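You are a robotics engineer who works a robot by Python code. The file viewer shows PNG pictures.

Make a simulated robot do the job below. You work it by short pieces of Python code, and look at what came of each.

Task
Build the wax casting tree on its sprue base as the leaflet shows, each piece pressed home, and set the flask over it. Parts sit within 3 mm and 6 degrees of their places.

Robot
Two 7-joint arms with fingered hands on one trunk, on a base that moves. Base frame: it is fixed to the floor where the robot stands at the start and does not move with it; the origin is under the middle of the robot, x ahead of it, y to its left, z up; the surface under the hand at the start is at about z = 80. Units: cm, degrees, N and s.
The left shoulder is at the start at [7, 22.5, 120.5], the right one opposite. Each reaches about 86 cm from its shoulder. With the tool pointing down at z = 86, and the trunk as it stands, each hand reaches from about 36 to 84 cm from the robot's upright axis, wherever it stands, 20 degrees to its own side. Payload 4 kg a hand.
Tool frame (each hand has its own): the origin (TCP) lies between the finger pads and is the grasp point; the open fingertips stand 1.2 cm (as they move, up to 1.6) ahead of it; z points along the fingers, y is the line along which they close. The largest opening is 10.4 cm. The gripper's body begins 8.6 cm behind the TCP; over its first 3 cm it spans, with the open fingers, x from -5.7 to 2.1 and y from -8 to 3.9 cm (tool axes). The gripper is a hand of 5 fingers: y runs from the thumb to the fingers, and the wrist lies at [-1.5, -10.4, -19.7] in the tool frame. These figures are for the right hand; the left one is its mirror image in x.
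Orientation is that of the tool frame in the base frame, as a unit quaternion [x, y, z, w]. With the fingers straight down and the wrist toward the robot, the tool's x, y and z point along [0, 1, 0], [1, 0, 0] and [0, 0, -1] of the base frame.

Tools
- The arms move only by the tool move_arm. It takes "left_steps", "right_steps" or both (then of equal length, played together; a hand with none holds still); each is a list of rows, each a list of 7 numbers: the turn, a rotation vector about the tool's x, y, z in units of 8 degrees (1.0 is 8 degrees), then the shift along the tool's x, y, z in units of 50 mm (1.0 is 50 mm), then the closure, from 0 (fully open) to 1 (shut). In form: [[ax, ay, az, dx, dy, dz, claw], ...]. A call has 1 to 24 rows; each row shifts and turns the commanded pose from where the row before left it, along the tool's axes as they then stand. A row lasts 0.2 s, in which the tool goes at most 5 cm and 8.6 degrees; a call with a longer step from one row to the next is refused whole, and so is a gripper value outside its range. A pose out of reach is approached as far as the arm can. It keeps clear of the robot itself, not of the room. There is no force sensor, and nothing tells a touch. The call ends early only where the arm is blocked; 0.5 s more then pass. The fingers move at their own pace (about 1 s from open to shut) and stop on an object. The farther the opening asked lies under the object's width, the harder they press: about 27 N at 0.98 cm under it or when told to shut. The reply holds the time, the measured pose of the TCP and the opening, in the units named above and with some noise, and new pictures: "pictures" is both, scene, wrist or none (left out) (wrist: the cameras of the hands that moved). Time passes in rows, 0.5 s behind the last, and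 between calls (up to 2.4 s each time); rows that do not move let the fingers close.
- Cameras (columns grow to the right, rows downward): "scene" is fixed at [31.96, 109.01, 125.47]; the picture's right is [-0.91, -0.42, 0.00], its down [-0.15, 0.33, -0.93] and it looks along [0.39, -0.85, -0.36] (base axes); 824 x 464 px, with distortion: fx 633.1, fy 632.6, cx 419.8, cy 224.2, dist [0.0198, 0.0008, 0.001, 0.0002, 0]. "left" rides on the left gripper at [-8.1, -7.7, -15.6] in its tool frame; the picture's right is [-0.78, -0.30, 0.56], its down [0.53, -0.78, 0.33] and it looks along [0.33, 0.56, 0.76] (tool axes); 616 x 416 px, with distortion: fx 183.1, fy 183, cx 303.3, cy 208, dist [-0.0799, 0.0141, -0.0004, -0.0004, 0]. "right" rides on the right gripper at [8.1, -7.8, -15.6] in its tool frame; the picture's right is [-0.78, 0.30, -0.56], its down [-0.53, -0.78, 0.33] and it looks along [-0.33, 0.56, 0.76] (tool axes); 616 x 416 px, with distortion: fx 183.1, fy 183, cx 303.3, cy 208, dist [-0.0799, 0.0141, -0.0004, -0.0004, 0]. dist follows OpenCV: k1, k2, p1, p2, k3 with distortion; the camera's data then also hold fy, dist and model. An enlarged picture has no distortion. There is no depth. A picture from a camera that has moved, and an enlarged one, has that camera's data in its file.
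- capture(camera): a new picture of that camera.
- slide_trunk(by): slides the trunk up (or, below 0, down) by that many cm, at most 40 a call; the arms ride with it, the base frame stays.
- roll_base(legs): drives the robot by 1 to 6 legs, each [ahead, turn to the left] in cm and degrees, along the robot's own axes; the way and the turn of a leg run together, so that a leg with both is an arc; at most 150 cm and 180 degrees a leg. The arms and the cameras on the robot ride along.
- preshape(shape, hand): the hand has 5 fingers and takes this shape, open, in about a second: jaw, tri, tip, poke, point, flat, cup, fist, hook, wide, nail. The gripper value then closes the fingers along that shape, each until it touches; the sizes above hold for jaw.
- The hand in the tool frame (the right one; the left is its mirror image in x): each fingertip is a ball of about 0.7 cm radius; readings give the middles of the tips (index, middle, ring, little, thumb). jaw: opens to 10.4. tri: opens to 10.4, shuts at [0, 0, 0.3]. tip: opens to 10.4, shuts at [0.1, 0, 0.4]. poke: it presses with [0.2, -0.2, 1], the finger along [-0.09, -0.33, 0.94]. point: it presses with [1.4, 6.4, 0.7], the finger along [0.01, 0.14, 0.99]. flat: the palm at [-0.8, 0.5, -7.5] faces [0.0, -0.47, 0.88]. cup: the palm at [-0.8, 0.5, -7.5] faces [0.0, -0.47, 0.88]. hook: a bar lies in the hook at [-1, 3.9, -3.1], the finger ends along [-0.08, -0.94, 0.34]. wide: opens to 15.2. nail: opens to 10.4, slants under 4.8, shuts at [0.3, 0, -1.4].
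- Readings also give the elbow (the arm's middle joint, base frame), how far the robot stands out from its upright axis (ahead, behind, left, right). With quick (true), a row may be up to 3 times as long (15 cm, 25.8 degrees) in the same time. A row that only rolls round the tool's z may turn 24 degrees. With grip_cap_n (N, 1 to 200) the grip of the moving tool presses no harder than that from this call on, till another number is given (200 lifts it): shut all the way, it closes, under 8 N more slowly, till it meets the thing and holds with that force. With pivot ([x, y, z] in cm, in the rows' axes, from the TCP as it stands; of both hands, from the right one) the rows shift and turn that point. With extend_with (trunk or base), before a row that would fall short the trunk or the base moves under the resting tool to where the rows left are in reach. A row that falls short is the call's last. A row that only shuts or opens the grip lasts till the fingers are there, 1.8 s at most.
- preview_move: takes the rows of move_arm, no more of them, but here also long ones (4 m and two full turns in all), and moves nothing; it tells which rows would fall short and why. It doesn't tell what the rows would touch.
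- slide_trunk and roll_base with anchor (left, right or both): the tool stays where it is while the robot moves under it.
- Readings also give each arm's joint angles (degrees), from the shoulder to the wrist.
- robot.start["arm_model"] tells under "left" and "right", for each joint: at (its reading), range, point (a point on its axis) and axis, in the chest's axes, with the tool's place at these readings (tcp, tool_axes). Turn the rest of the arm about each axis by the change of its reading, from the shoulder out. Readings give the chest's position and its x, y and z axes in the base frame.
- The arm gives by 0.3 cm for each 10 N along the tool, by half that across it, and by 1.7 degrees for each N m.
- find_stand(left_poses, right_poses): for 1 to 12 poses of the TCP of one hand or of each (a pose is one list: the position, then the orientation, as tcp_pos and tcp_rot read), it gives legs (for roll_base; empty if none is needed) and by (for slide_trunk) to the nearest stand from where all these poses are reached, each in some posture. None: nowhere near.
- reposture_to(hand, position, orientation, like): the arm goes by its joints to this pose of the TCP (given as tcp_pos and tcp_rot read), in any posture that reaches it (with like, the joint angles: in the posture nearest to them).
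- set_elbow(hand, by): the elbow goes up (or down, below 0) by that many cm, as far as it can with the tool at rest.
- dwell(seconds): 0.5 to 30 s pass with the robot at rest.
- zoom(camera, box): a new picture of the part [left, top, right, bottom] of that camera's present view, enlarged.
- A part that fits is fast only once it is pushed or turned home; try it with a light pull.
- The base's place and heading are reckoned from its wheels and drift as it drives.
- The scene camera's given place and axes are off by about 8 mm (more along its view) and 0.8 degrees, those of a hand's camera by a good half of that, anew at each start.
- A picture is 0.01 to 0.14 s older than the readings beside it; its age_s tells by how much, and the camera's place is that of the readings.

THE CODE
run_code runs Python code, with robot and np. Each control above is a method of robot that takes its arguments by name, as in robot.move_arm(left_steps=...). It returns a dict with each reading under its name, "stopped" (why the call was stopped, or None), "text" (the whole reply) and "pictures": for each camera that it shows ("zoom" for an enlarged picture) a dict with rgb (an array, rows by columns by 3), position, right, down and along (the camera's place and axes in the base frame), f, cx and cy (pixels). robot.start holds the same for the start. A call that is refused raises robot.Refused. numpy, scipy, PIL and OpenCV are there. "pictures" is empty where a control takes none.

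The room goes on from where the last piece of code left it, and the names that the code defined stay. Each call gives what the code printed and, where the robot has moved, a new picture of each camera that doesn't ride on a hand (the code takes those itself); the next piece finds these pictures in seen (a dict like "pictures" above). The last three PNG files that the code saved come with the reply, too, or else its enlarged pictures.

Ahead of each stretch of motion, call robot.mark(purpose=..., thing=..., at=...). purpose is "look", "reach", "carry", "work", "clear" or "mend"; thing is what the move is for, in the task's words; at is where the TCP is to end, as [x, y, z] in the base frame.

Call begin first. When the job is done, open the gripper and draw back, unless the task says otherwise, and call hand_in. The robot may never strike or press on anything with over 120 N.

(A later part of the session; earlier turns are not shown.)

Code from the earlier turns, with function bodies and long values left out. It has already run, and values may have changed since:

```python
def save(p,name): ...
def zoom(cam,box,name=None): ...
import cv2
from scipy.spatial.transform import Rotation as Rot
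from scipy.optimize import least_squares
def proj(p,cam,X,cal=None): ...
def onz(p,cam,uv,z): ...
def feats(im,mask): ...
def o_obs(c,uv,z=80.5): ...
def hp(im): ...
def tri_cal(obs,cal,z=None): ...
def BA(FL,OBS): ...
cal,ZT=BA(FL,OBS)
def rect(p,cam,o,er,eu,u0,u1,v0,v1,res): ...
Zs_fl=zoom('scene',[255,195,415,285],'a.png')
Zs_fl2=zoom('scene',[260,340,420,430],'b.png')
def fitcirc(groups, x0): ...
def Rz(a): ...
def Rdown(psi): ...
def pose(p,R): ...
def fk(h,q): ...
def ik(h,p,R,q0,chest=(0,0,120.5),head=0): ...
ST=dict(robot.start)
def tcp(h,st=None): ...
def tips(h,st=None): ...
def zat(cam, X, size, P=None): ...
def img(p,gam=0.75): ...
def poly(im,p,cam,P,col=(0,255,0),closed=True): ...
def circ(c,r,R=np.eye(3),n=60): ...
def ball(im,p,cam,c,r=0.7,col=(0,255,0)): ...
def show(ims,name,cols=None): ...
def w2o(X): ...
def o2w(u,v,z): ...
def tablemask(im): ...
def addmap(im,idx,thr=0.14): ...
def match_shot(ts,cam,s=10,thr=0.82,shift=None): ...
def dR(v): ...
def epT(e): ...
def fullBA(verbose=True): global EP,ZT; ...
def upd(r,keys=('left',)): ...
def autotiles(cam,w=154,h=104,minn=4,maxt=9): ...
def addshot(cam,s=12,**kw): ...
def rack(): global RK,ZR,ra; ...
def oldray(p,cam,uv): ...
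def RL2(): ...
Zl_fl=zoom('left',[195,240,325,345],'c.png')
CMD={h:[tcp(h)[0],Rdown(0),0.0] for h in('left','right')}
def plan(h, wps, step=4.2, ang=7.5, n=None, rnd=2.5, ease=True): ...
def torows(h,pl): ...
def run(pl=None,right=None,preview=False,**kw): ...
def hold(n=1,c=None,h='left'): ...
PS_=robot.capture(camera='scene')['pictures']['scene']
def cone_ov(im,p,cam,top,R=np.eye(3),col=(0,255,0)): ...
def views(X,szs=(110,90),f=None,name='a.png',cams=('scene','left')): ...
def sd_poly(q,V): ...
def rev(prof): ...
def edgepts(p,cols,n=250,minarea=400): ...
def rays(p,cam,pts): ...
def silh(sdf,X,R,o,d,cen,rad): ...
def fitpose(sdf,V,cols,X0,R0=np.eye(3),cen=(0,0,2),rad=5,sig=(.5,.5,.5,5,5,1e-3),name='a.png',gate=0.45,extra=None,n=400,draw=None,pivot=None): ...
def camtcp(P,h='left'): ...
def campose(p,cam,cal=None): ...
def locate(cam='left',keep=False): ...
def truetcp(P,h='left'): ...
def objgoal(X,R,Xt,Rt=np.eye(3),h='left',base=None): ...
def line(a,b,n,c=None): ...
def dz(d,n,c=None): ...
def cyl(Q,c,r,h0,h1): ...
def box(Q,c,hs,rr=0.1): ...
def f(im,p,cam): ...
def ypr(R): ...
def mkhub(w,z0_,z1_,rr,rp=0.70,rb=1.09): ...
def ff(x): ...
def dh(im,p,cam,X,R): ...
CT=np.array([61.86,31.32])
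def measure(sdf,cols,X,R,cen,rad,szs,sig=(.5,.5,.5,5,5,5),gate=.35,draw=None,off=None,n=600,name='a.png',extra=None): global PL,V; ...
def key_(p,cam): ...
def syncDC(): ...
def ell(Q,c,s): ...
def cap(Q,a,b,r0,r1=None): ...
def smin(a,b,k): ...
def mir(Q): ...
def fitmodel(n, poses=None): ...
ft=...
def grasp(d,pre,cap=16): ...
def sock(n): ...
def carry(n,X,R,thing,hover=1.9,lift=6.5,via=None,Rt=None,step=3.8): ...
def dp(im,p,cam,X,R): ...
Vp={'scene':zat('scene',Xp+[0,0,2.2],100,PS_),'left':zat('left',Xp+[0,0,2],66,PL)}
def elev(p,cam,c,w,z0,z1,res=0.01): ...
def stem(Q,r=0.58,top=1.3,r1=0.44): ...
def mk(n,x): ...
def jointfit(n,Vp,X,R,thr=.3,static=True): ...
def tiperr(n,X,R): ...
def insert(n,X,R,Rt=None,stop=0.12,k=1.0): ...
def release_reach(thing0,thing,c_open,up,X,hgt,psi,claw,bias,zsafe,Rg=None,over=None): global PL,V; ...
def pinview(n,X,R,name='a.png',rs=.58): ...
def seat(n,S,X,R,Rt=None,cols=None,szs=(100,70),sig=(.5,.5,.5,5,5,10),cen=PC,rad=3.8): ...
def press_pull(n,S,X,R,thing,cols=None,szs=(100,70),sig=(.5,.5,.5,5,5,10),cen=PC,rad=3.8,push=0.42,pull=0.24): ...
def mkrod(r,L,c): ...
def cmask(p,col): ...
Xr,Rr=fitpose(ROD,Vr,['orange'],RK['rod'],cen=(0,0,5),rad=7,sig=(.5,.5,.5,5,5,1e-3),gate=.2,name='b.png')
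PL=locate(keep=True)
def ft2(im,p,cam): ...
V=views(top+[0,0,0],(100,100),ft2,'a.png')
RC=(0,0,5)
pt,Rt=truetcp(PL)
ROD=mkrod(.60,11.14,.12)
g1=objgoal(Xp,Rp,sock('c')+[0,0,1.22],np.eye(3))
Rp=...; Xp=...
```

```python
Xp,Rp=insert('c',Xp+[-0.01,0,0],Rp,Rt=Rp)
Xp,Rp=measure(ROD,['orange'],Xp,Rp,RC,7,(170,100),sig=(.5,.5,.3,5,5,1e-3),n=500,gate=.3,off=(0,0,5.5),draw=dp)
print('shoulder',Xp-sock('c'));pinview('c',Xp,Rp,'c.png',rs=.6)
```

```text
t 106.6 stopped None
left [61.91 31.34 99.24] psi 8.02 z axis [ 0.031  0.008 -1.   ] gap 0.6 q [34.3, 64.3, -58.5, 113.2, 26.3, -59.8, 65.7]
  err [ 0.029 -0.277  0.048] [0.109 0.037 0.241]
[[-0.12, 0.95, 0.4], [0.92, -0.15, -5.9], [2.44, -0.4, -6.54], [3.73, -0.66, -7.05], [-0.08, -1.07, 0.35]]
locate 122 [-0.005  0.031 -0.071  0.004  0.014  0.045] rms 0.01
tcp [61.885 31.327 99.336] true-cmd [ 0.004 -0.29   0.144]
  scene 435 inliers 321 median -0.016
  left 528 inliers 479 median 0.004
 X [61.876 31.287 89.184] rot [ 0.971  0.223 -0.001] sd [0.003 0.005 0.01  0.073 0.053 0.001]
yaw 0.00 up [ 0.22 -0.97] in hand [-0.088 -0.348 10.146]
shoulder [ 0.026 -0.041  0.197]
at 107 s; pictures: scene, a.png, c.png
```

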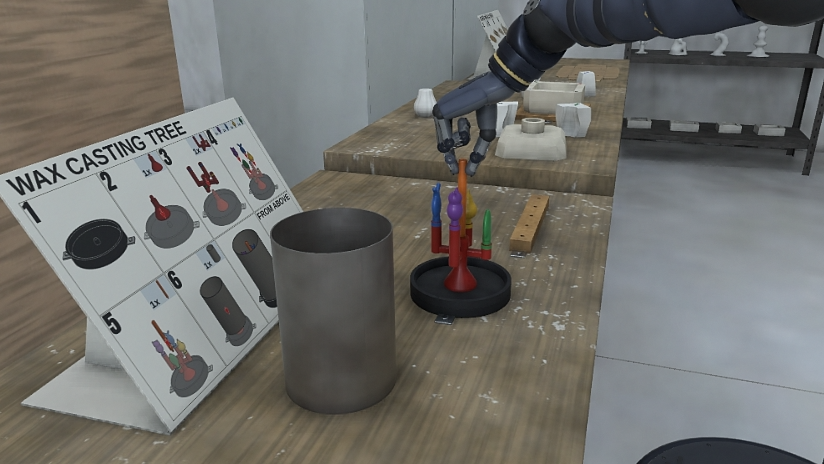

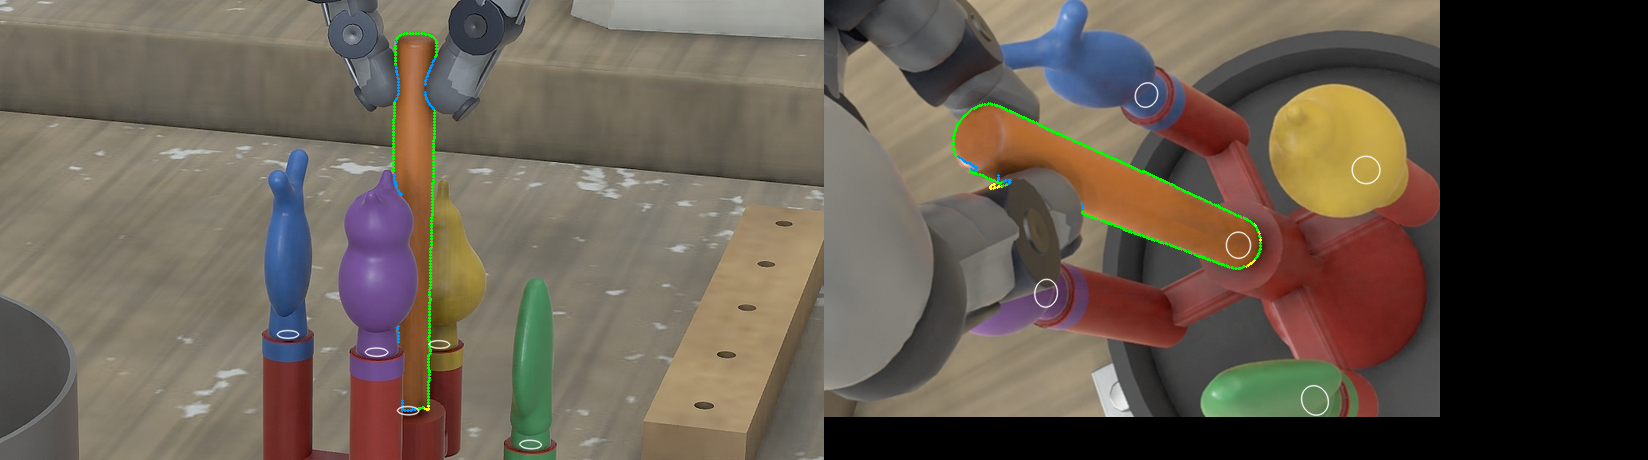

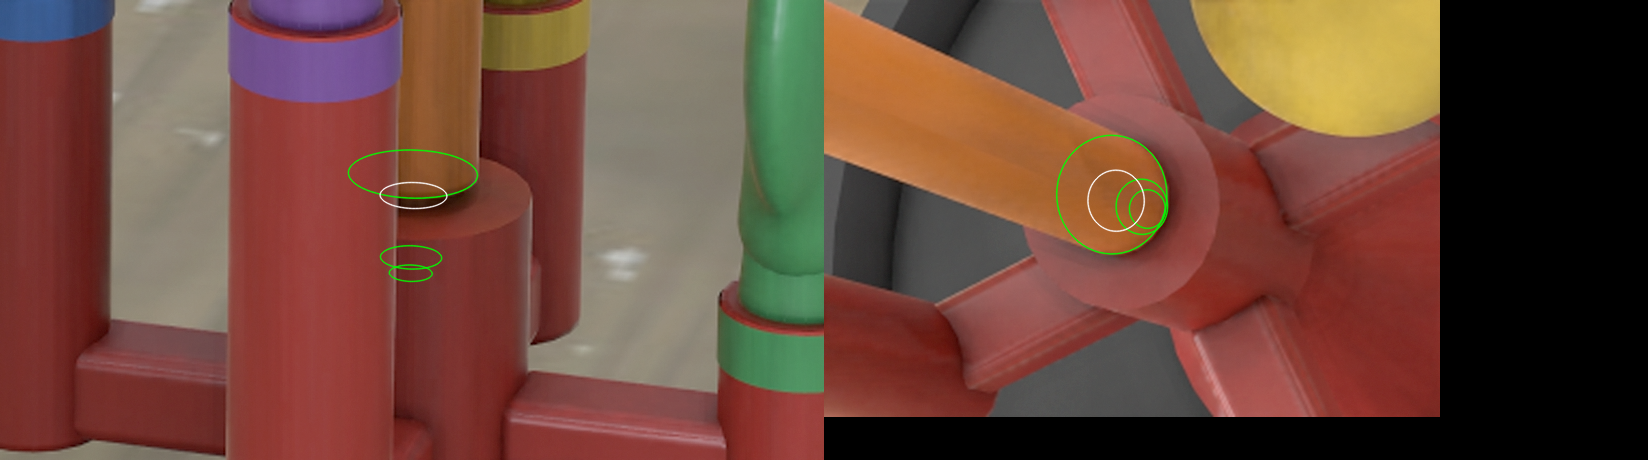

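```python
robot.mark(purpose='work',thing='orange wax rod',at=(CMD['left'][0]-[0,0,.2]).tolist())
a=CMD['left'];g1=(a[0]+[-0.05,0.17,-0.1],a[1]);g2=(a[0]+[-0.05,0.17,-0.64],a[1])
run(line(a,g1,1)+line(g1,g2,3));print(ST['left_fingertips'])
Xp,Rp=measure(ROD,['orange'],sock('c'),np.eye(3),RC,7,(170,100),sig=(.5,.5,.3,5,5,1e-3),n=500,gate=.3,off=(0,0,5.5),draw=dp)
print('shoulder',Xp-sock('c'));pinview('c',Xp,Rp,'c.png',rs=.6)
```

```text
t 107.7 stopped None
left [61.95 31.56 99.05] psi 8.02 z axis [ 0.038  0.01  -0.999] gap 0.61 q [33.8, 64.3, -58.4, 112.7, 25.7, -59.0, 65.8]
  err [ 0.119 -0.227  0.498] [ 0.217 -0.361  0.241]
[[-0.12, 0.95, 0.4], [0.92, -0.15, -5.9], [2.44, -0.4, -6.54], [3.73, -0.66, -7.05], [-0.08, -1.07, 0.35]]
locate 121 [ 0.078  0.016 -0.082  0.101 -0.008 -0.009] rms 0.01
tcp [61.884 31.485 99.079] true-cmd [ 0.052 -0.302  0.527]
  scene 419 inliers 322 median -0.014
  left 542 inliers 479 median 0.004
 X [61.865 31.315 89.017] rot [0.167 0.302 0.   ] sd [0.003 0.005 0.011 0.073 0.053 0.001]
yaw 0.00 up [ 0.3  -0.17] in hand [-0.212 -0.434 10.052]
shoulder [ 0.015 -0.013  0.03 ]
at 108 s; pictures: scene, a.png, c.png
```

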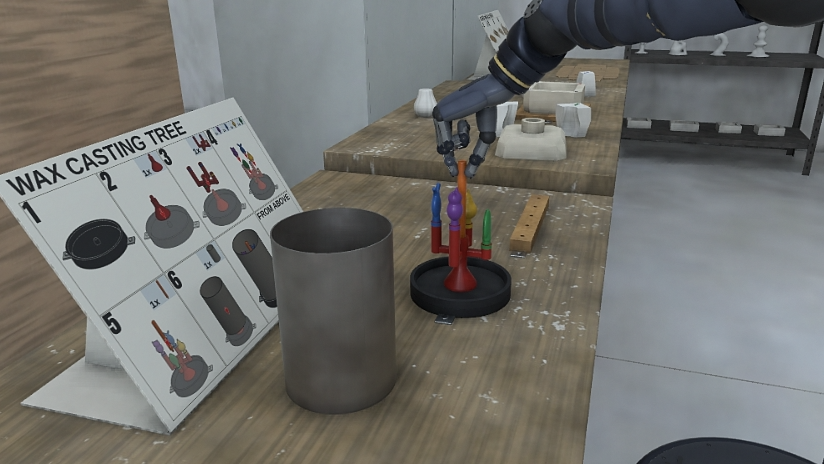

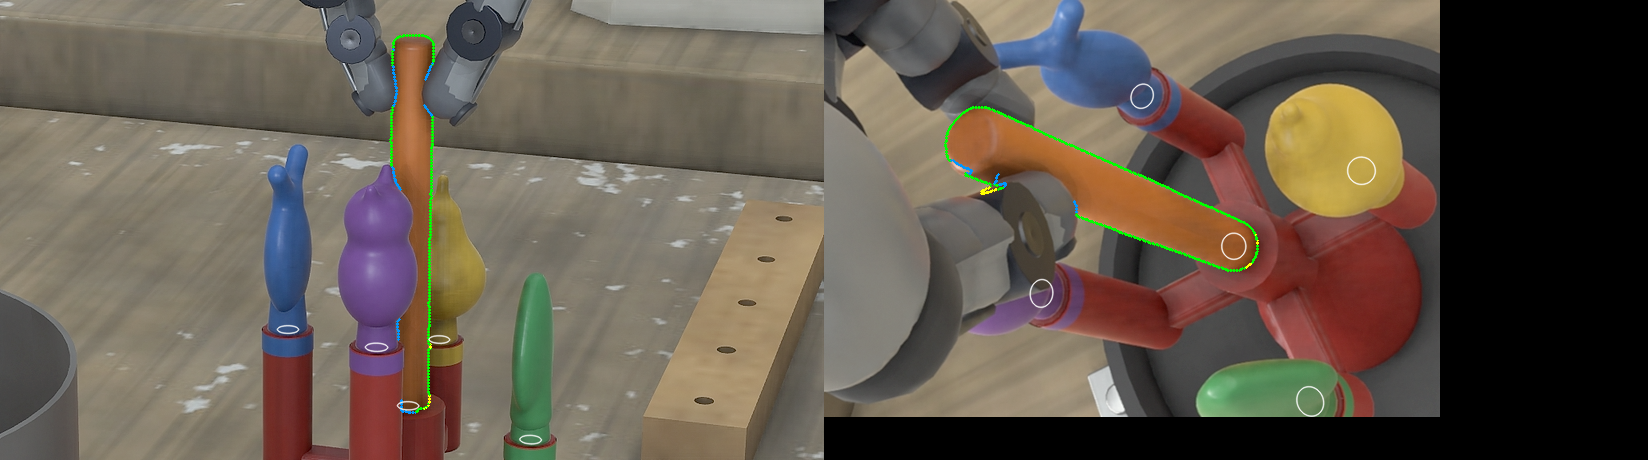

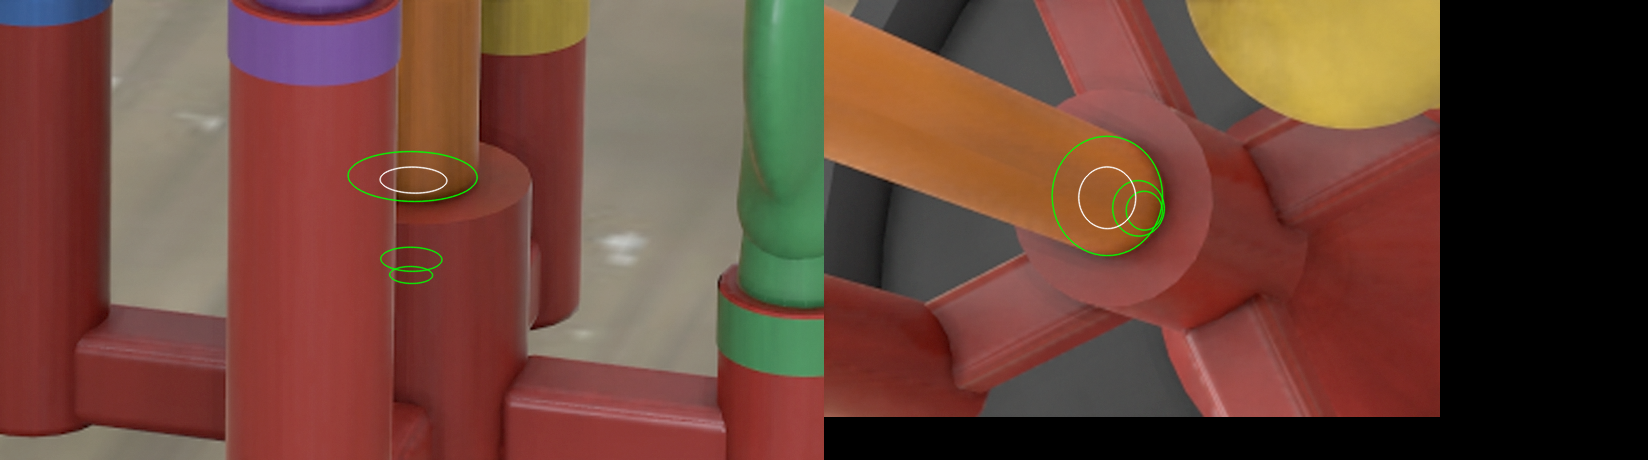

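```python
run(dz(0.68,3));print(ST['left_fingertips'])
Xp,Rp=measure(ROD,['orange'],sock('c'),np.eye(3),RC,7,(170,100),sig=(.5,.5,.3,5,5,1e-3),n=500,gate=.35,off=(0,0,5.5),draw=dp)
print('shoulder',Xp-sock('c'))
Zf1=zoom('scene',[255,195,415,285]);Zf2=zoom('scene',[260,340,420,430])
x,e=fitcirc([(Zs_fl,'scene',[(80,199),(707,163),(440,64.5),(350,300),(200,99),(600,89),(150,266),(600,254)],None),(Zs_fl2,'scene',[(385,379.5),(200,339),(600,320),(140,270),(690,235),(290,371),(500,362)],ZT)],[67,53,6.6,100]);print(x,e)
def fl_ov(im,p,cam,X,R,r,Hh):
    for h in(0,Hh): poly(im,p,cam,circ(X+R@[0,0,h],r,R,n=120))
ims=[]
for p,c in((Zf1,'scene'),(Zf2,'scene'),(Zl_fl,'left')):
    im=img(p);fl_ov(im,p,c,np.r_[x[:2],ZT],np.eye(3),x[2],x[3]-ZT);ims.append(im)
show(ims,'b.png',2)
```

```text
t 108.4 stopped None
left [61.77 31.48 99.18] psi 8.02 z axis [ 0.029  0.009 -1.   ] gap 0.6 q [34.0, 64.5, -58.3, 113.1, 26.3, -59.5, 65.7]
  err [-0.061 -0.307 -0.052] [0.184 0.124 0.242]
[[-0.12, 0.95, 0.4], [0.92, -0.15, -5.9], [2.44, -0.4, -6.54], [3.73, -0.66, -7.05], [-0.08, -1.07, 0.35]]
locate 123 [ 0.091  0.037 -0.061  0.031 -0.027 -0.038] rms 0.01
tcp [61.818 31.501 99.169] true-cmd [-0.014 -0.286 -0.063]
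  scene 450 inliers 320 median -0.015
  left 565 inliers 483 median 0.003
 X [61.855 31.312 89.013] rot [ 0.11 -0.01 -0.  ] sd [0.003 0.005 0.011 0.075 0.054 0.001]
yaw -0.00 up [-0.01 -0.11] in hand [-0.245 -0.318 10.149]
shoulder [ 0.005 -0.015  0.026]
[66.481 56.93   6.376 99.01 ] 0.18294363969988048
at 108 s; pictures: scene, a.png, b.png
```

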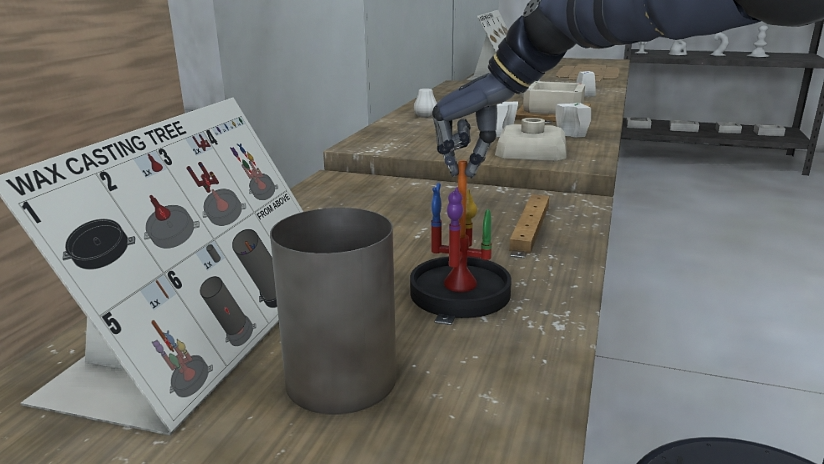

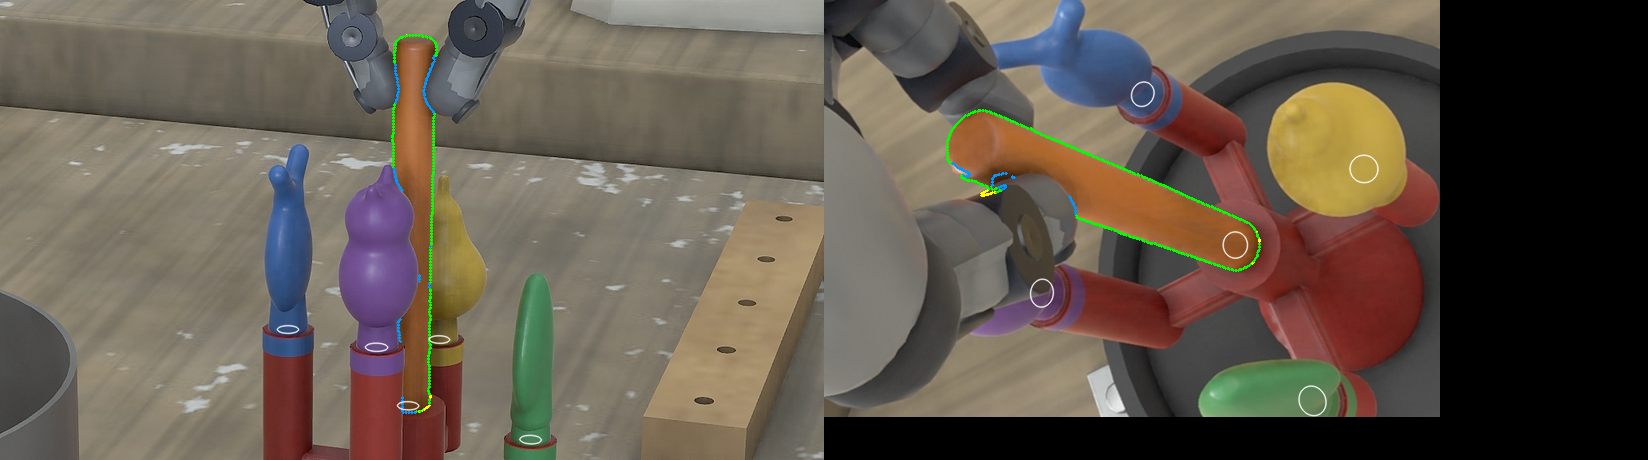

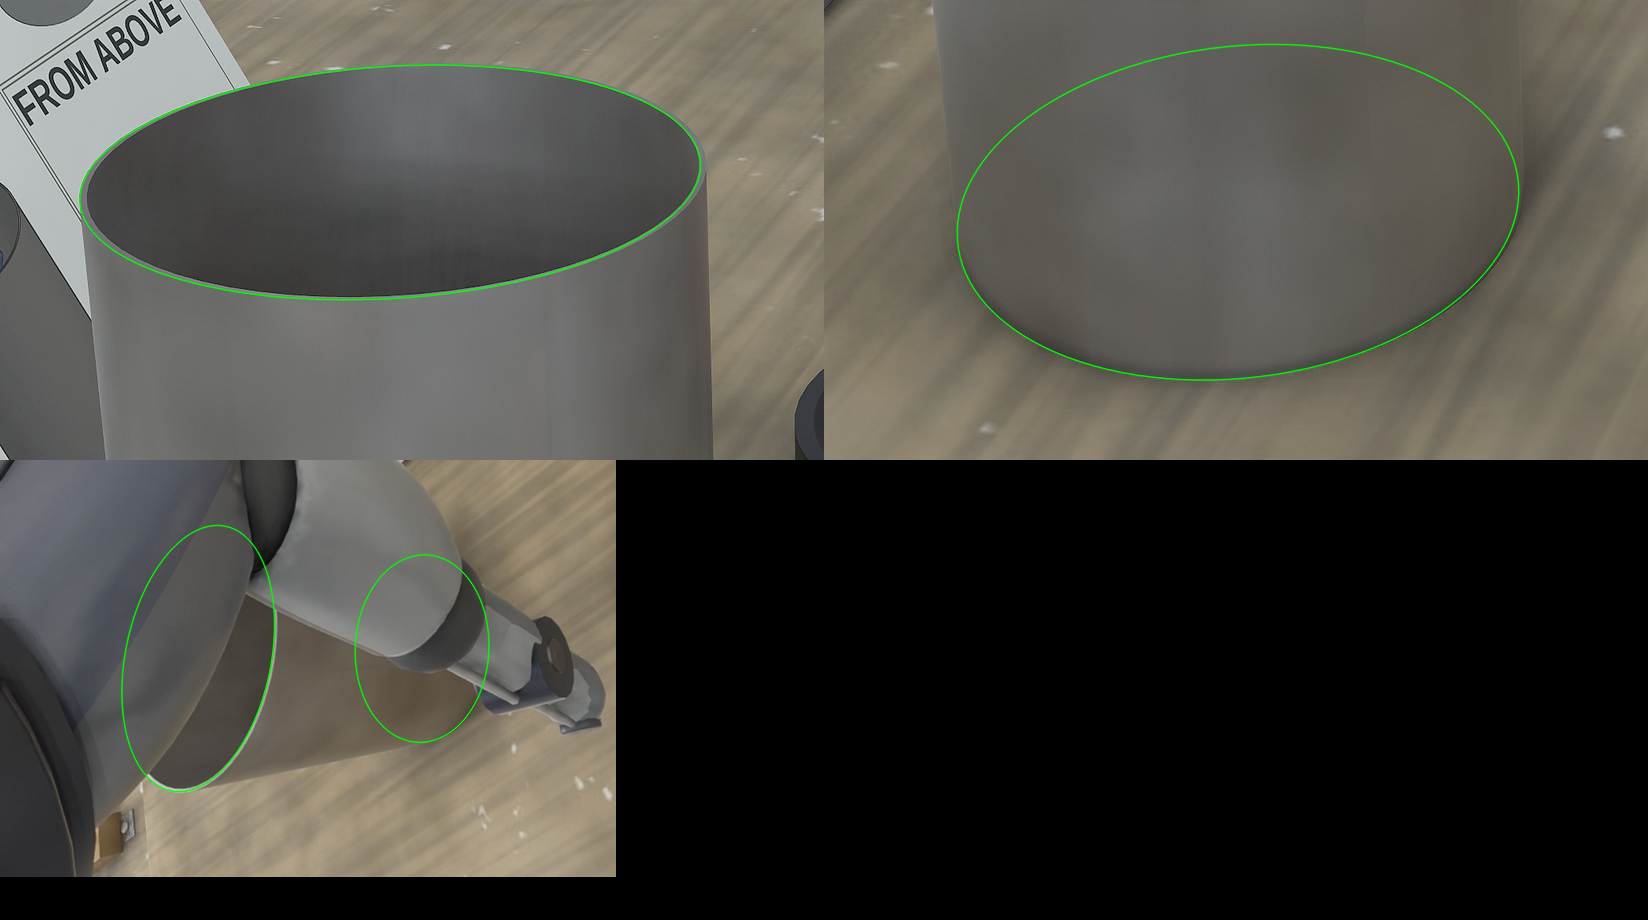

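```python
a=CMD['left'];p0=a[0]-[0,0,0.2];R0_=a[1].copy()
robot.mark(purpose='clear',thing='orange wax rod',at=(p0+[0,1,4.5]).tolist())
run([(p0,R0_,0.6)]*2+[(p0+[0,0,1.2],R0_,0.5),(p0+[0,0.2,3.4],R0_,0.3),(p0+[0.1,1.0,4.6],R0_,0.1)])
robot.mark(purpose='reach',thing='flask',at=[66.4,56.9,98.0])
r=upd(robot.preshape(shape='wide',hand='left'));CMD['left'][2]=0.0;print(ST['left_fingertips'])
PL=locate();pt,Rt=truetcp(PL)
p=zat('scene',pt+[0,0,5],210,PS_);im=img(p)
for t in tips('left'): ball(im,p,'scene',t,0.66,(255,255,0))
im2=rect(p,'scene',pt,-Rt[:,1],-Rt[:,2],-11,11,-3,13,0.025).copy();im2=img({'rgb':im2})
for y in range(-10,11,2): cv2.line(im2,(int((11+y)/.025),0),(int((11+y)/.025),640),(0,255,0) if y==0 else(150,150,150),1)
for z in range(-2,13,2): cv2.line(im2,(0,int((13-z)/.025)),(880,int((13-z)/.025)),(0,255,0) if z==0 else(150,150,150),1)
show([im,im2],'a.png')
save(zoom('left',[200,130,400,340]),'b.png')
```

```text
t 109.9 stopped None
left [ 62.02  32.58 103.85] psi 8.03 z axis [ 0.032  0.007 -0.999] gap 7.63 q [38.6, 68.4, -57.3, 116.6, 33.0, -62.0, 63.1]
  err [ 0.089 -0.207  0.218] [ 0.034 -0.049  0.239]
t 110.9 stopped None
left [ 62.01  32.54 103.84] psi 8.03 z axis [ 0.032  0.007 -0.999] gap 14.94 q [38.6, 68.4, -57.4, 116.5, 33.0, -62.0, 63.1]
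[[-0.65, 8.28, -1.41], [1.07, 7.73, -1.01], [2.79, 7.73, -1.33], [4.55, 6.83, -2.84], [0.07, -8.31, -1.52]]
locate 118 [ 0.068  0.096 -0.156 -0.009  0.015 -0.018] rms 0.011
at 111 s; pictures: scene, a.png, b.png
```

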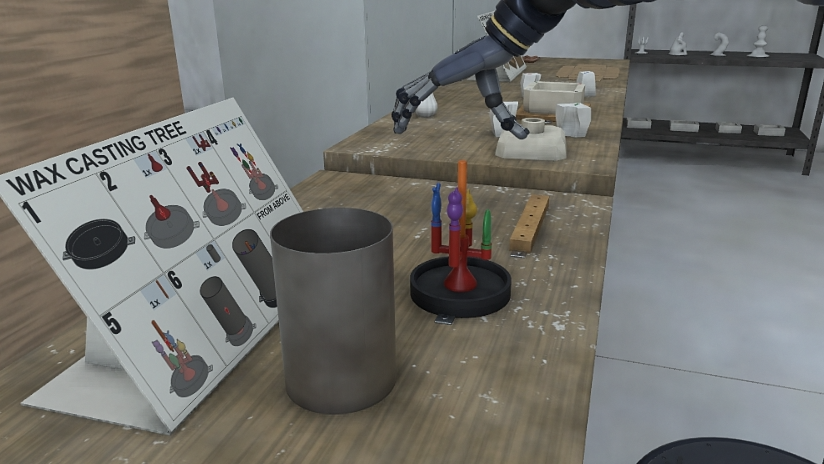

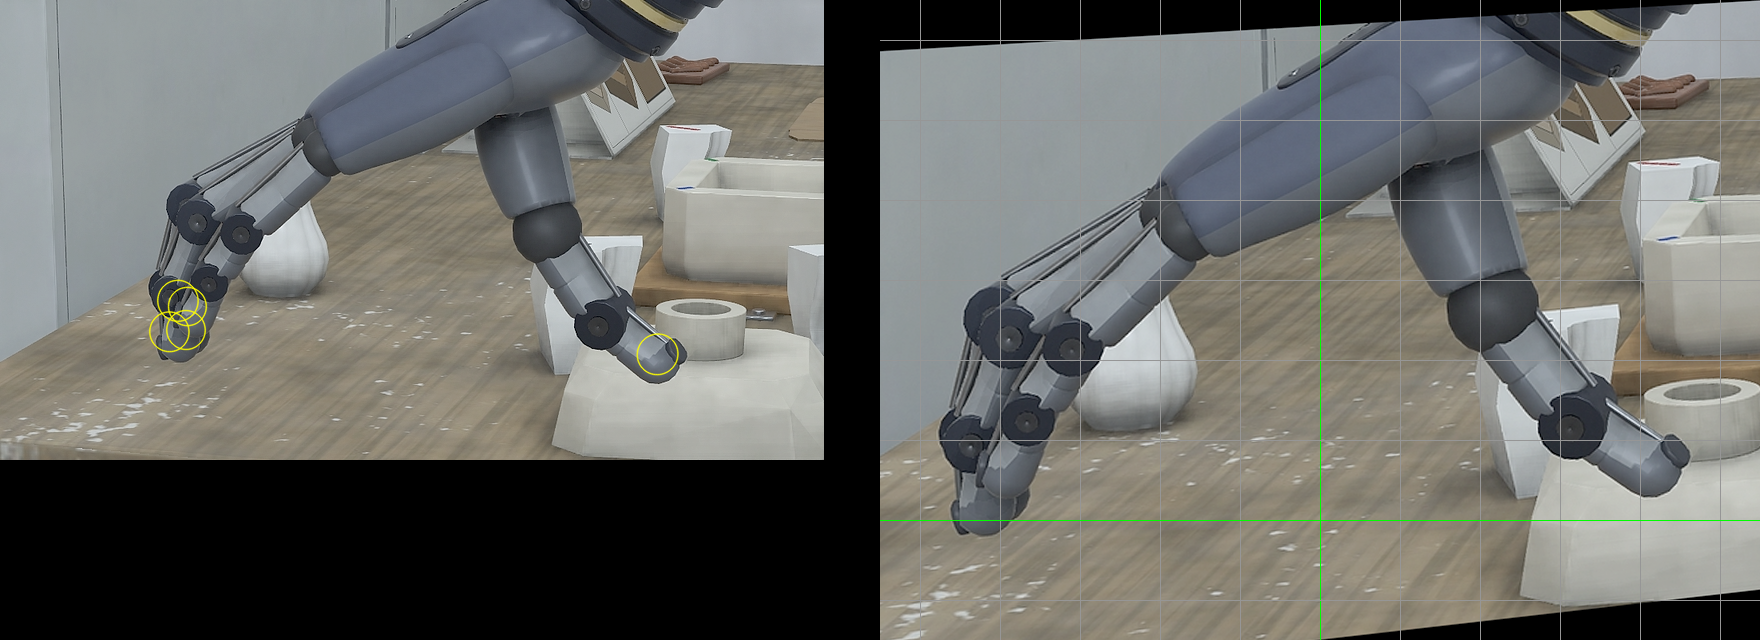

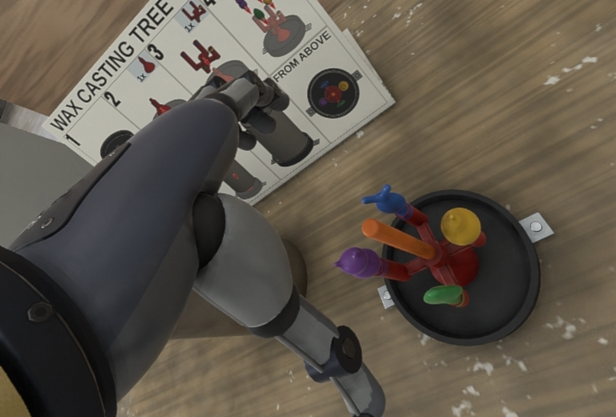

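```python
pt0=np.array([57.968,30.945,93.238]);Rt0=dR([0,-4.7,0])@Rdown(-0.24);print(Rt0[:,2])
ims=[]
for xo in(0,0.9):
    im2=img({'rgb':rect(Vp['scene'],'scene',pt0+Rt0[:,0]*xo,-Rt0[:,1],-Rt0[:,2],-5,5,-2,5,0.0125)})
    for y in range(-5,6): cv2.line(im2,(int((5+y)/.0125),0),(int((5+y)/.0125),560),(0,255,0) if y==0 else(170,170,170),1)
    for z in range(-2,6): cv2.line(im2,(0,int((5-z)/.0125)),(800,int((5-z)/.0125)),(0,255,0) if z==0 else(170,170,170),1)
    ims.append(im2)
show(ims,'a.png')
FX=np.array([66.43,56.9]);qL=np.array(ST['left_joint angles']);ch=np.array(ST['chest position']);print(ch,ST['left_elbow'])
for psi in(-70,-85,-105,-125):
  for th in(22,):
    Rg=Rdown(psi)@dR([th,0,0]);u=np.array([np.cos(np.radians(psi)),np.sin(np.radians(psi))]);q=qL.copy();print(psi,Rg[:,2])
    for nm,p in(('pick',np.r_[FX+6.39*u,95.5]),('lift',np.r_[FX+6.39*u,118]),('over',np.r_[CT+6.39*u,118]),('down',np.r_[CT+6.39*u,97])):
        q,e=ik('left',p,Rg,q,ch);print('   ',nm,np.round(q),round(e,2),np.round(fk('left',q)[2][3]+ch))
```

```text
[ 0.082  0.    -0.997]
[ 11.16  -0.07 137.58] [27.49, 52.38, 127.75]
-70 [-0.128  0.352 -0.927]
    pick [ 57.  39. -41.  28.  71. -80. -92.] 0.01 [ 41.  42. 124.]
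    lift [  72.   49.  -40.   49.   71. -104.  -76.] 0.0 [ 40.  46. 132.]
    over [  60.   41.  -40.   93.   75. -106.  -30.] 0.0 [ 41.  43. 126.]
    down [ 42.  39. -47.  84.  64. -81. -41.] 0.0 [ 37.  42. 119.]
-85 [-0.033  0.373 -0.927]
    pick [  54.   43.  -44.   37.   74.  -83. -101.] 0.01 [ 39.  44. 124.]
    lift [  70.   52.  -42.   54.   76. -108.  -87.] 0.0 [ 39.  47. 132.]
    over [  61.   42.  -42.   96.   80. -106.  -41.] 0.0 [ 41.  44. 127.]
    down [ 43.  41. -50.  86.  68. -83. -53.] 0.0 [ 37.  43. 119.]
-105 [ 0.097  0.362 -0.927]
    pick [  50.   47.  -46.   45.   77.  -87. -116.] 0.0 [ 37.  46. 124.]
    lift [  68.   55.  -43.   60.   80. -112. -104.] 0.0 [ 37.  49. 132.]
    over [  61.   45.  -44.  100.   86. -109.  -57.] 0.0 [ 40.  45. 127.]
    down [ 43.  43. -53.  90.  72. -85. -70.] 0.0 [ 36.  44. 120.]
-125 [ 0.215  0.307 -0.927]
    pick [-66. 138.   0.  75. -14.  44.  28.] 5.94 [ 41.  44. 146.]
    lift [-49. 143.  -4.  65. -14.  74.  31.] 0.0 [ 39.  42. 154.]
    over [-42. 147.  23. 103. -33.  56.  77.] 0.0 [ 38.  40. 157.]
    down [-66. 147.  20. 101. -43.  31.  76.] 3.43 [ 45.  40. 147.]
at 111 s; pictures: a.png
```

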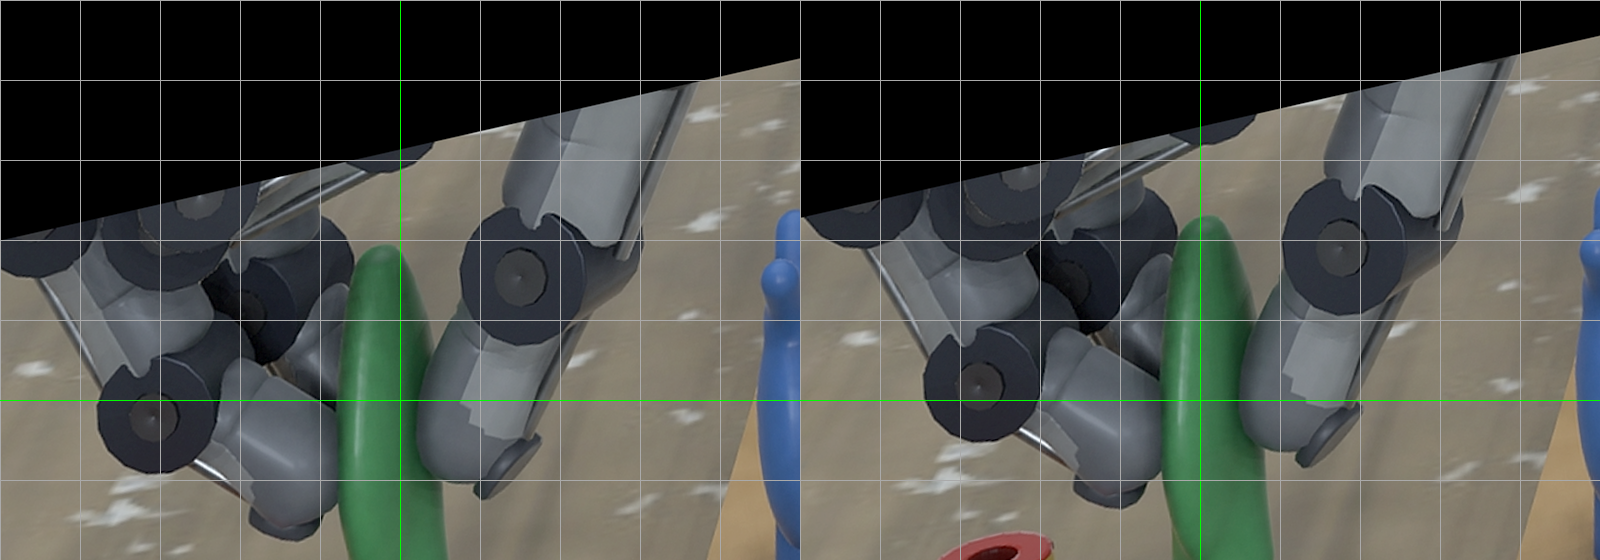

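```python
PSF=-95.;Rg=Rdown(PSF)@dR([22,0,0]);uF=np.array([np.cos(np.radians(PSF)),np.sin(np.radians(PSF)),0]);FH=19.02;FR=6.45
BIAS=np.array([0.0,-0.2,0.1])
tg=np.r_[FX,ZT+FH-4.0]+6.36*uF-Rg@[0,0,.33]-BIAS;print(tg)
pl=plan('left',[(tg+[-1.5,-8,9.6],Rdown(-55)@dR([10,0,0]),0.62),(tg+[0,0,7.3],Rg,0.65)],ang=8)
full=pl+line(pl[-1],(tg,Rg),2,0.65)+line((tg,Rg),(tg+[0,0,21.8],Rg),1,0.65)
print(len(pl),robot.preview_move(left_steps=torows('left',full+line((tg+[0,0,21.8],Rg),(tg+[0,0,21.8]+np.r_[CT-FX,0],Rg),1,.65)))['text'])
```

```text
[65.865 50.641 95.205]
15 every row is in reach
left fingertips at the last pose, as now bent (base frame): [[60.1, 16.8, 115.3], [61.8, 17.3, 115.1], [63.5, 17.0, 115.4], [65.3, 17.1, 117.1], [62.1, 32.0, 121.6]]
at 111 s; pictures: scene
```

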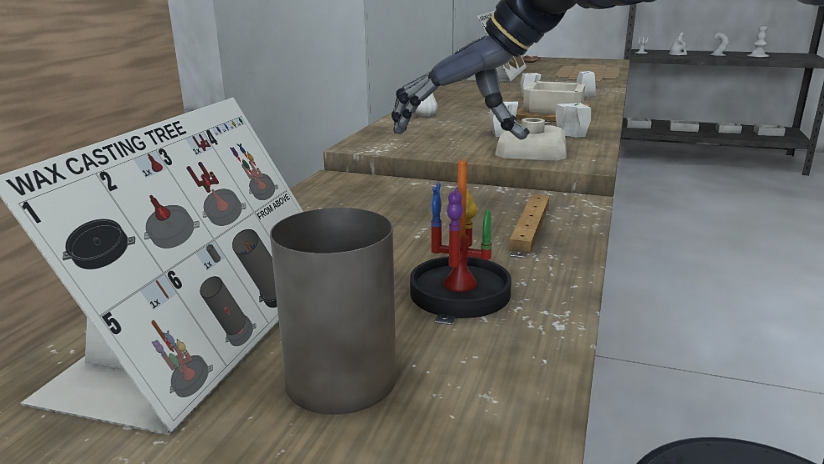

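```python
r=upd(robot.preshape(shape='tri',hand='left'));CMD['left'][2]=0.0
robot.mark(purpose='reach',thing='flask',at=tg.tolist())
run(pl);print(ST['left_fingertips'])
PL=locate(keep=True);pt,Rt=truetcp(PL);print(pt,pt-CMD['left'][0])
def ff(im,p,cam):
    fl_ov(im,p,cam,np.r_[FX,ZT],np.eye(3),FR,FH);ft(im,p,cam)
V=views(np.r_[FX,ZT+FH+1],(220,230),ff,'a.png');save(PL,'b.png')
```

```text
t 111.8 stopped None
left [ 62.03  32.55 103.83] psi 8.03 z axis [ 0.032  0.007 -0.999] gap 9.61 q [38.6, 68.3, -57.4, 116.5, 33.0, -62.0, 63.1]
t 115.3 stopped None
left [ 65.88  50.59 102.61] psi -95.05 z axis [ 0.03   0.37  -0.928] gap 3.78 q [62.5, 54.0, -62.6, 51.5, 89.8, -86.7, -101.6]
  err [ 0.015 -0.051  0.105] [-0.183  0.161  0.008]
[[-0.88, 2.58, 0.42], [0.86, 2.63, 0.43], [2.52, -0.72, -5.49], [3.58, -0.89, -6.24], [-0.02, -2.48, 0.25]]
locate 146 [-0.136 -0.019 -0.079 -0.033  0.028 -0.014] rms 0.007
[ 65.803  50.596 102.688] [-0.062 -0.045  0.183]
at 115 s; pictures: scene, a.png, b.png
```

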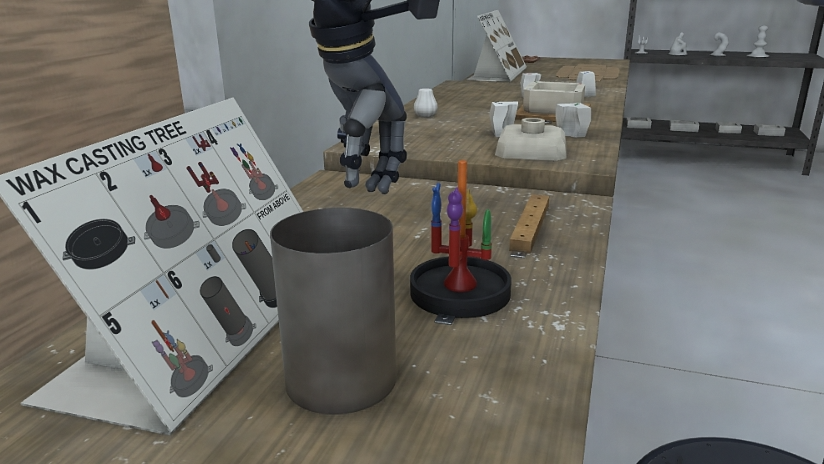

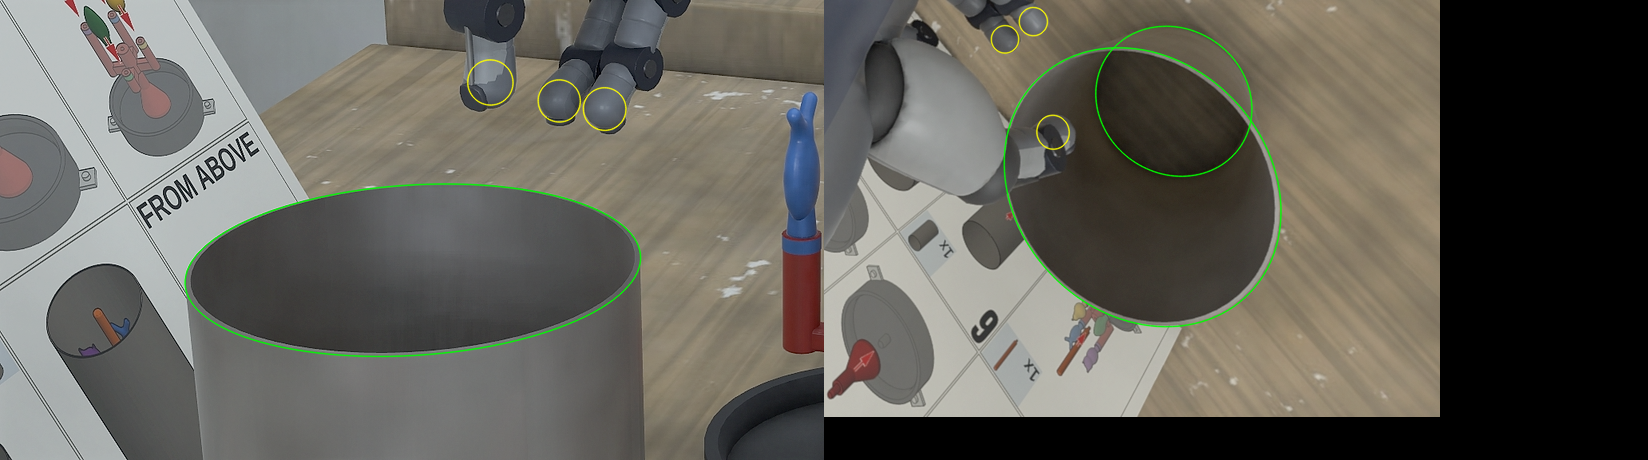

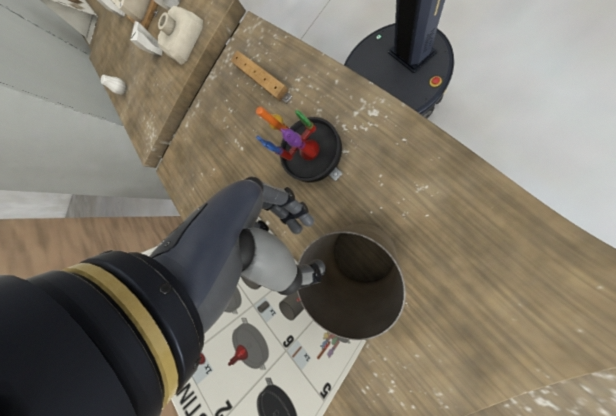

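```python
tg=np.r_[FX,ZT+FH-4.0]+6.36*uF-Rg@[0,0,.33]-np.array([-0.05,-0.08,0.15])
run(plan('left',[(tg,None,0.68)],step=3.2))
PL=locate();pt,Rt=truetcp(PL);c=pt+Rt@[0,0,.33];print('pinch radius',np.linalg.norm(c[:2]-FX),'depth',ZT+FH-c[2],ST['left_fingertips'])
V=views(c+[0,1,4],(150,150),ff,'a.png')
```

```text
t 116.6 stopped None
left [65.77 50.37 95.24] psi -94.91 z axis [ 0.032  0.37  -0.928] gap 3.53 q [57.1, 48.1, -62.1, 41.8, 88.8, -80.0, -107.4]
  err [-0.145 -0.151  0.085] [-0.189  0.027  0.099]
locate 136 [-0.072 -0.18  -0.023 -0.015  0.056  0.102] rms 0.006
pinch radius 6.458660296925754 depth 4.005023085095942 [[-0.91, 2.41, 0.42], [0.99, 2.35, 0.31], [2.52, -0.75, -5.61], [3.67, -0.84, -6.15], [-0.02, -2.54, 0.39]]
at 117 s; pictures: scene, a.png
```

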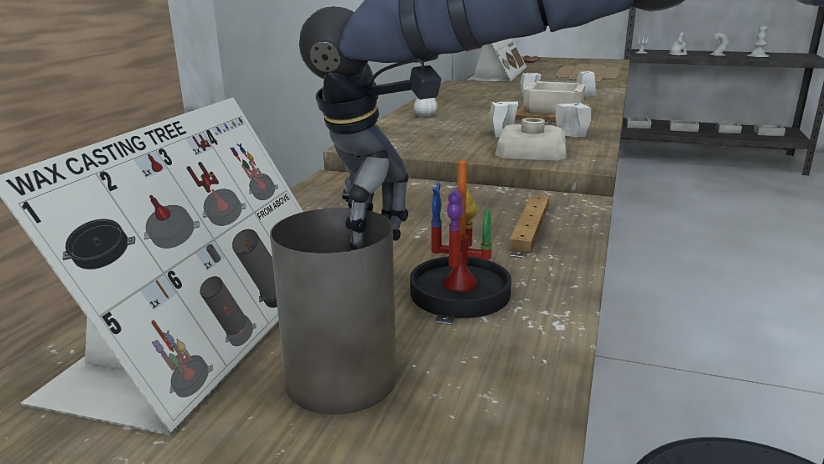

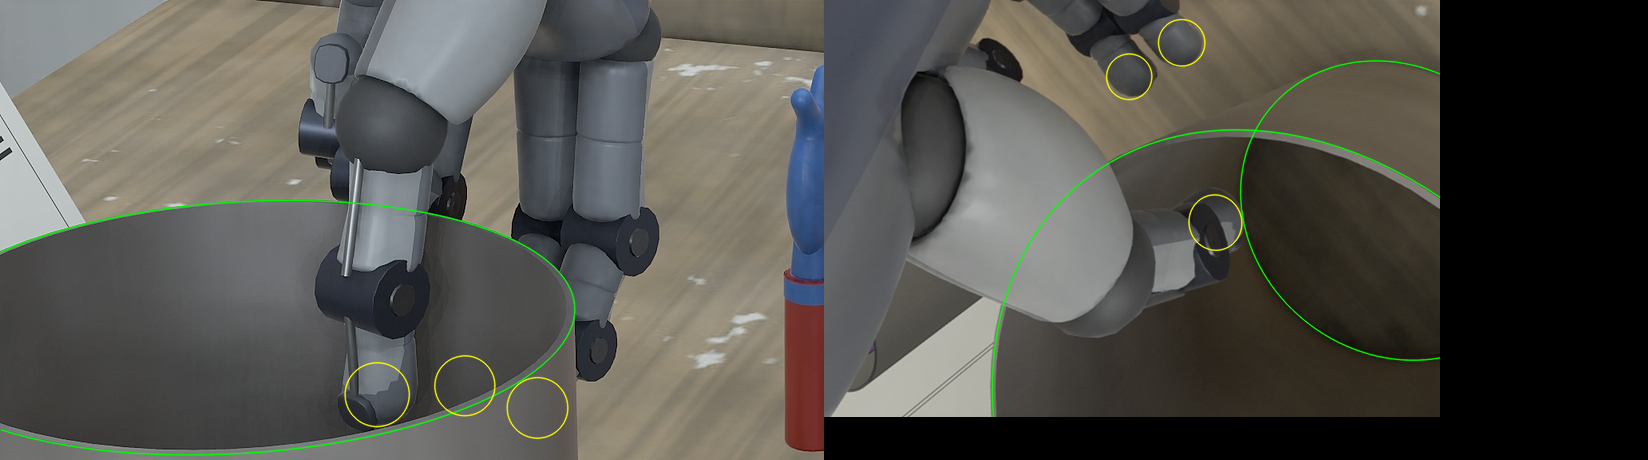

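```python
grasp([0,-0.1,0.03],0.86,cap=18)
from scipy.ndimage import map_coordinates
def fl_samples(X,R,o,parts):
    # object-frame sample points with tangents
    S=[];oo=(o-X)@R;az=np.arctan2(oo[1],oo[0]);rho=np.hypot(*oo[:2]);half=np.arccos(min(FR/rho,1))
    def arc(r,h,ts,tag):
        for t in ts: S.append((np.array([r*np.cos(t),r*np.sin(t),h]),np.array([-np.sin(t),np.cos(t),0]),tag))
    if 'top' in parts: arc(FR,FH,np.linspace(0,2*np.pi,120,endpoint=False),0)
    if 'in' in parts: arc(FR-0.135,FH,np.linspace(0,2*np.pi,120,endpoint=False),3)
    if 'bot' in parts: arc(FR,0,az+np.linspace(-half,half,70)*0.95,1)
    if 'side' in parts:
        for s in(-1,1):
            for h in np.linspace(.5,FH-.5,40): S.append((np.array([FR*np.cos(az+s*half),FR*np.sin(az+s*half),h]),np.array([0,0,1.]),2))
    return np.array([s[0] for s in S]),np.array([s[1] for s in S]),np.array([s[2] for s in S])
def fitflask(VV,X,R,ranges=(0.5,0.15,0.06),name='a.png',cols=2):
    G=[cv2.GaussianBlur(np.log(np.asarray(p['rgb']).astype(np.float32)+12),(0,0),1.0) for p,_,_ in VV]
    for rg in ranges:
        M=[]
        for (p,cam,parts),gi in zip(VV,G):
            o,Mc=campose(p,cam);Q,T,tag=fl_samples(X,R,o,parts);W=X+Q@R.T;uv=proj(p,cam,W);tv=proj(p,cam,W+0.05*T@R.T)-uv
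            nn=np.c_[-tv[:,1],tv[:,0]];nn/=np.linalg.norm(nn,axis=1)[:,None];sc=np.linalg.norm(proj(p,cam,W+0.05*Mc[:,0])-uv,axis=1)/0.05;hh,w=gi.shape[:2]
            ok=(uv[:,0]>6)&(uv[:,0]<w-7)&(uv[:,1]>6)&(uv[:,1]<hh-7);Q,uv,nn,sc,tag=Q[ok],uv[ok],nn[ok],sc[ok],tag[ok]
            if not len(Q): M.append(None);continue
            s=np.linspace(-1,1,81)[None]*np.maximum(rg*sc,2)[:,None];pp=uv[:,None]+s[...,None]*nn[:,None]
            samp=lambda d:np.stack([map_coordinates(gi[...,c],[pp[...,1]+d*nn[:,None,1],pp[...,0]+d*nn[:,None,0]],order=1,mode='nearest') for c in range(3)],-1)
            gr=np.linalg.norm(samp(1)-samp(-1),axis=-1)*np.exp(-0.5*np.linspace(-1,1,81)**2);k=gr.argmax(1);st=gr.max(1);good=(st>0.035)&(k>0)&(k<80)
            M.append((p,cam,Q[good],pp[np.arange(len(k)),k][good],nn[good],sc[good]))
        c=np.array([0,0,FH/2])
        def un(x): Rn=dR([x[3],x[4],0])@R;return X+x[:3]+R@c-Rn@c,Rn
        def es(x):
            Xn,Rn=un(x);return [((proj(p,cam,Xn+Q@Rn.T)-m)*nn).sum(1)/sc if len(Q) else np.zeros(0) for p,cam,Q,m,nn,sc in [m for m in M if m]]
        so=least_squares(lambda x:np.r_[np.concatenate(es(x)),x*1e-3],np.zeros(5),loss='cauchy',f_scale=max(rg/5,0.015));E=es(so.x);X,R=un(so.x)
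    ims=[]
    for m,e in zip([m for m in M if m],E):
        im=img(m[0])
        for uv,ee in zip(m[3],e): cv2.circle(im,(int(round(uv[0])),int(round(uv[1]))),2,(0,255,0) if abs(ee)<.03 else(255,60,0),-1)
        ims.append(im)
    if name: show(ims,name,cols)
    print('flask bottom',X,'top',X+R@[0,0,FH],'up',np.round(np.degrees(R[:2,2]),2),'inliers',[(int((abs(e)<.03).sum()),len(e)) for e in E]);return X,R
def flviews(X,R):
    global PL
    PL=locate();pt,Rt=truetcp(PL);print('tcp',pt,'true-cmd',pt-CMD['left'][0],'rot',np.degrees(Rot.from_matrix(Rt@CMD['left'][1].T).as_rotvec()))
    return [(zat('scene',X+R@[0,0,FH-1.5],175,PS_),'scene',('top','in','side')),(zat('scene',X+R@[0,0,1],175,PS_),'scene',('bot','side')),(zat('left',X+R@[0,0,FH],280,PL),'left',('top','in','side')),(zat('left',X+R@[-3,-1,0],130,PL),'left',('bot','side'))]
Xf,Rf=np.r_[FX,ZT],np.eye(3);VV=flviews(Xf,Rf);Xf,Rf=fitflask(VV,Xf,Rf)
```

```text
t 119.3 stopped None
left [65.92 50.37 95.16] psi -94.87 z axis [ 0.033  0.361 -0.932] gap 0.38 q [57.3, 47.6, -61.8, 40.5, 89.2, -80.2, -108.5]
  err [-0.004 -0.255 -0.005] [-0.777 -0.06   0.077]
[[-0.74, 0.39, 0.24], [0.83, 0.55, 0.39], [2.41, -0.83, -6.16], [3.62, -0.82, -6.79], [-0.01, -0.91, 0.21]]
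locate 138 [-0.039 -0.118 -0.004  0.088  0.063 -0.025] rms 0.007
tcp [65.914 50.372 95.281] true-cmd [-0.01  -0.253  0.116] rot [-0.836  0.029  0.042]
flask bottom [66.466 56.854 79.971] top [66.49  56.827 98.991] up [ 0.07 -0.08] inliers [(191, 244), (99, 103), (250, 276), (90, 137)]
at 119 s; pictures: scene, a.png
```

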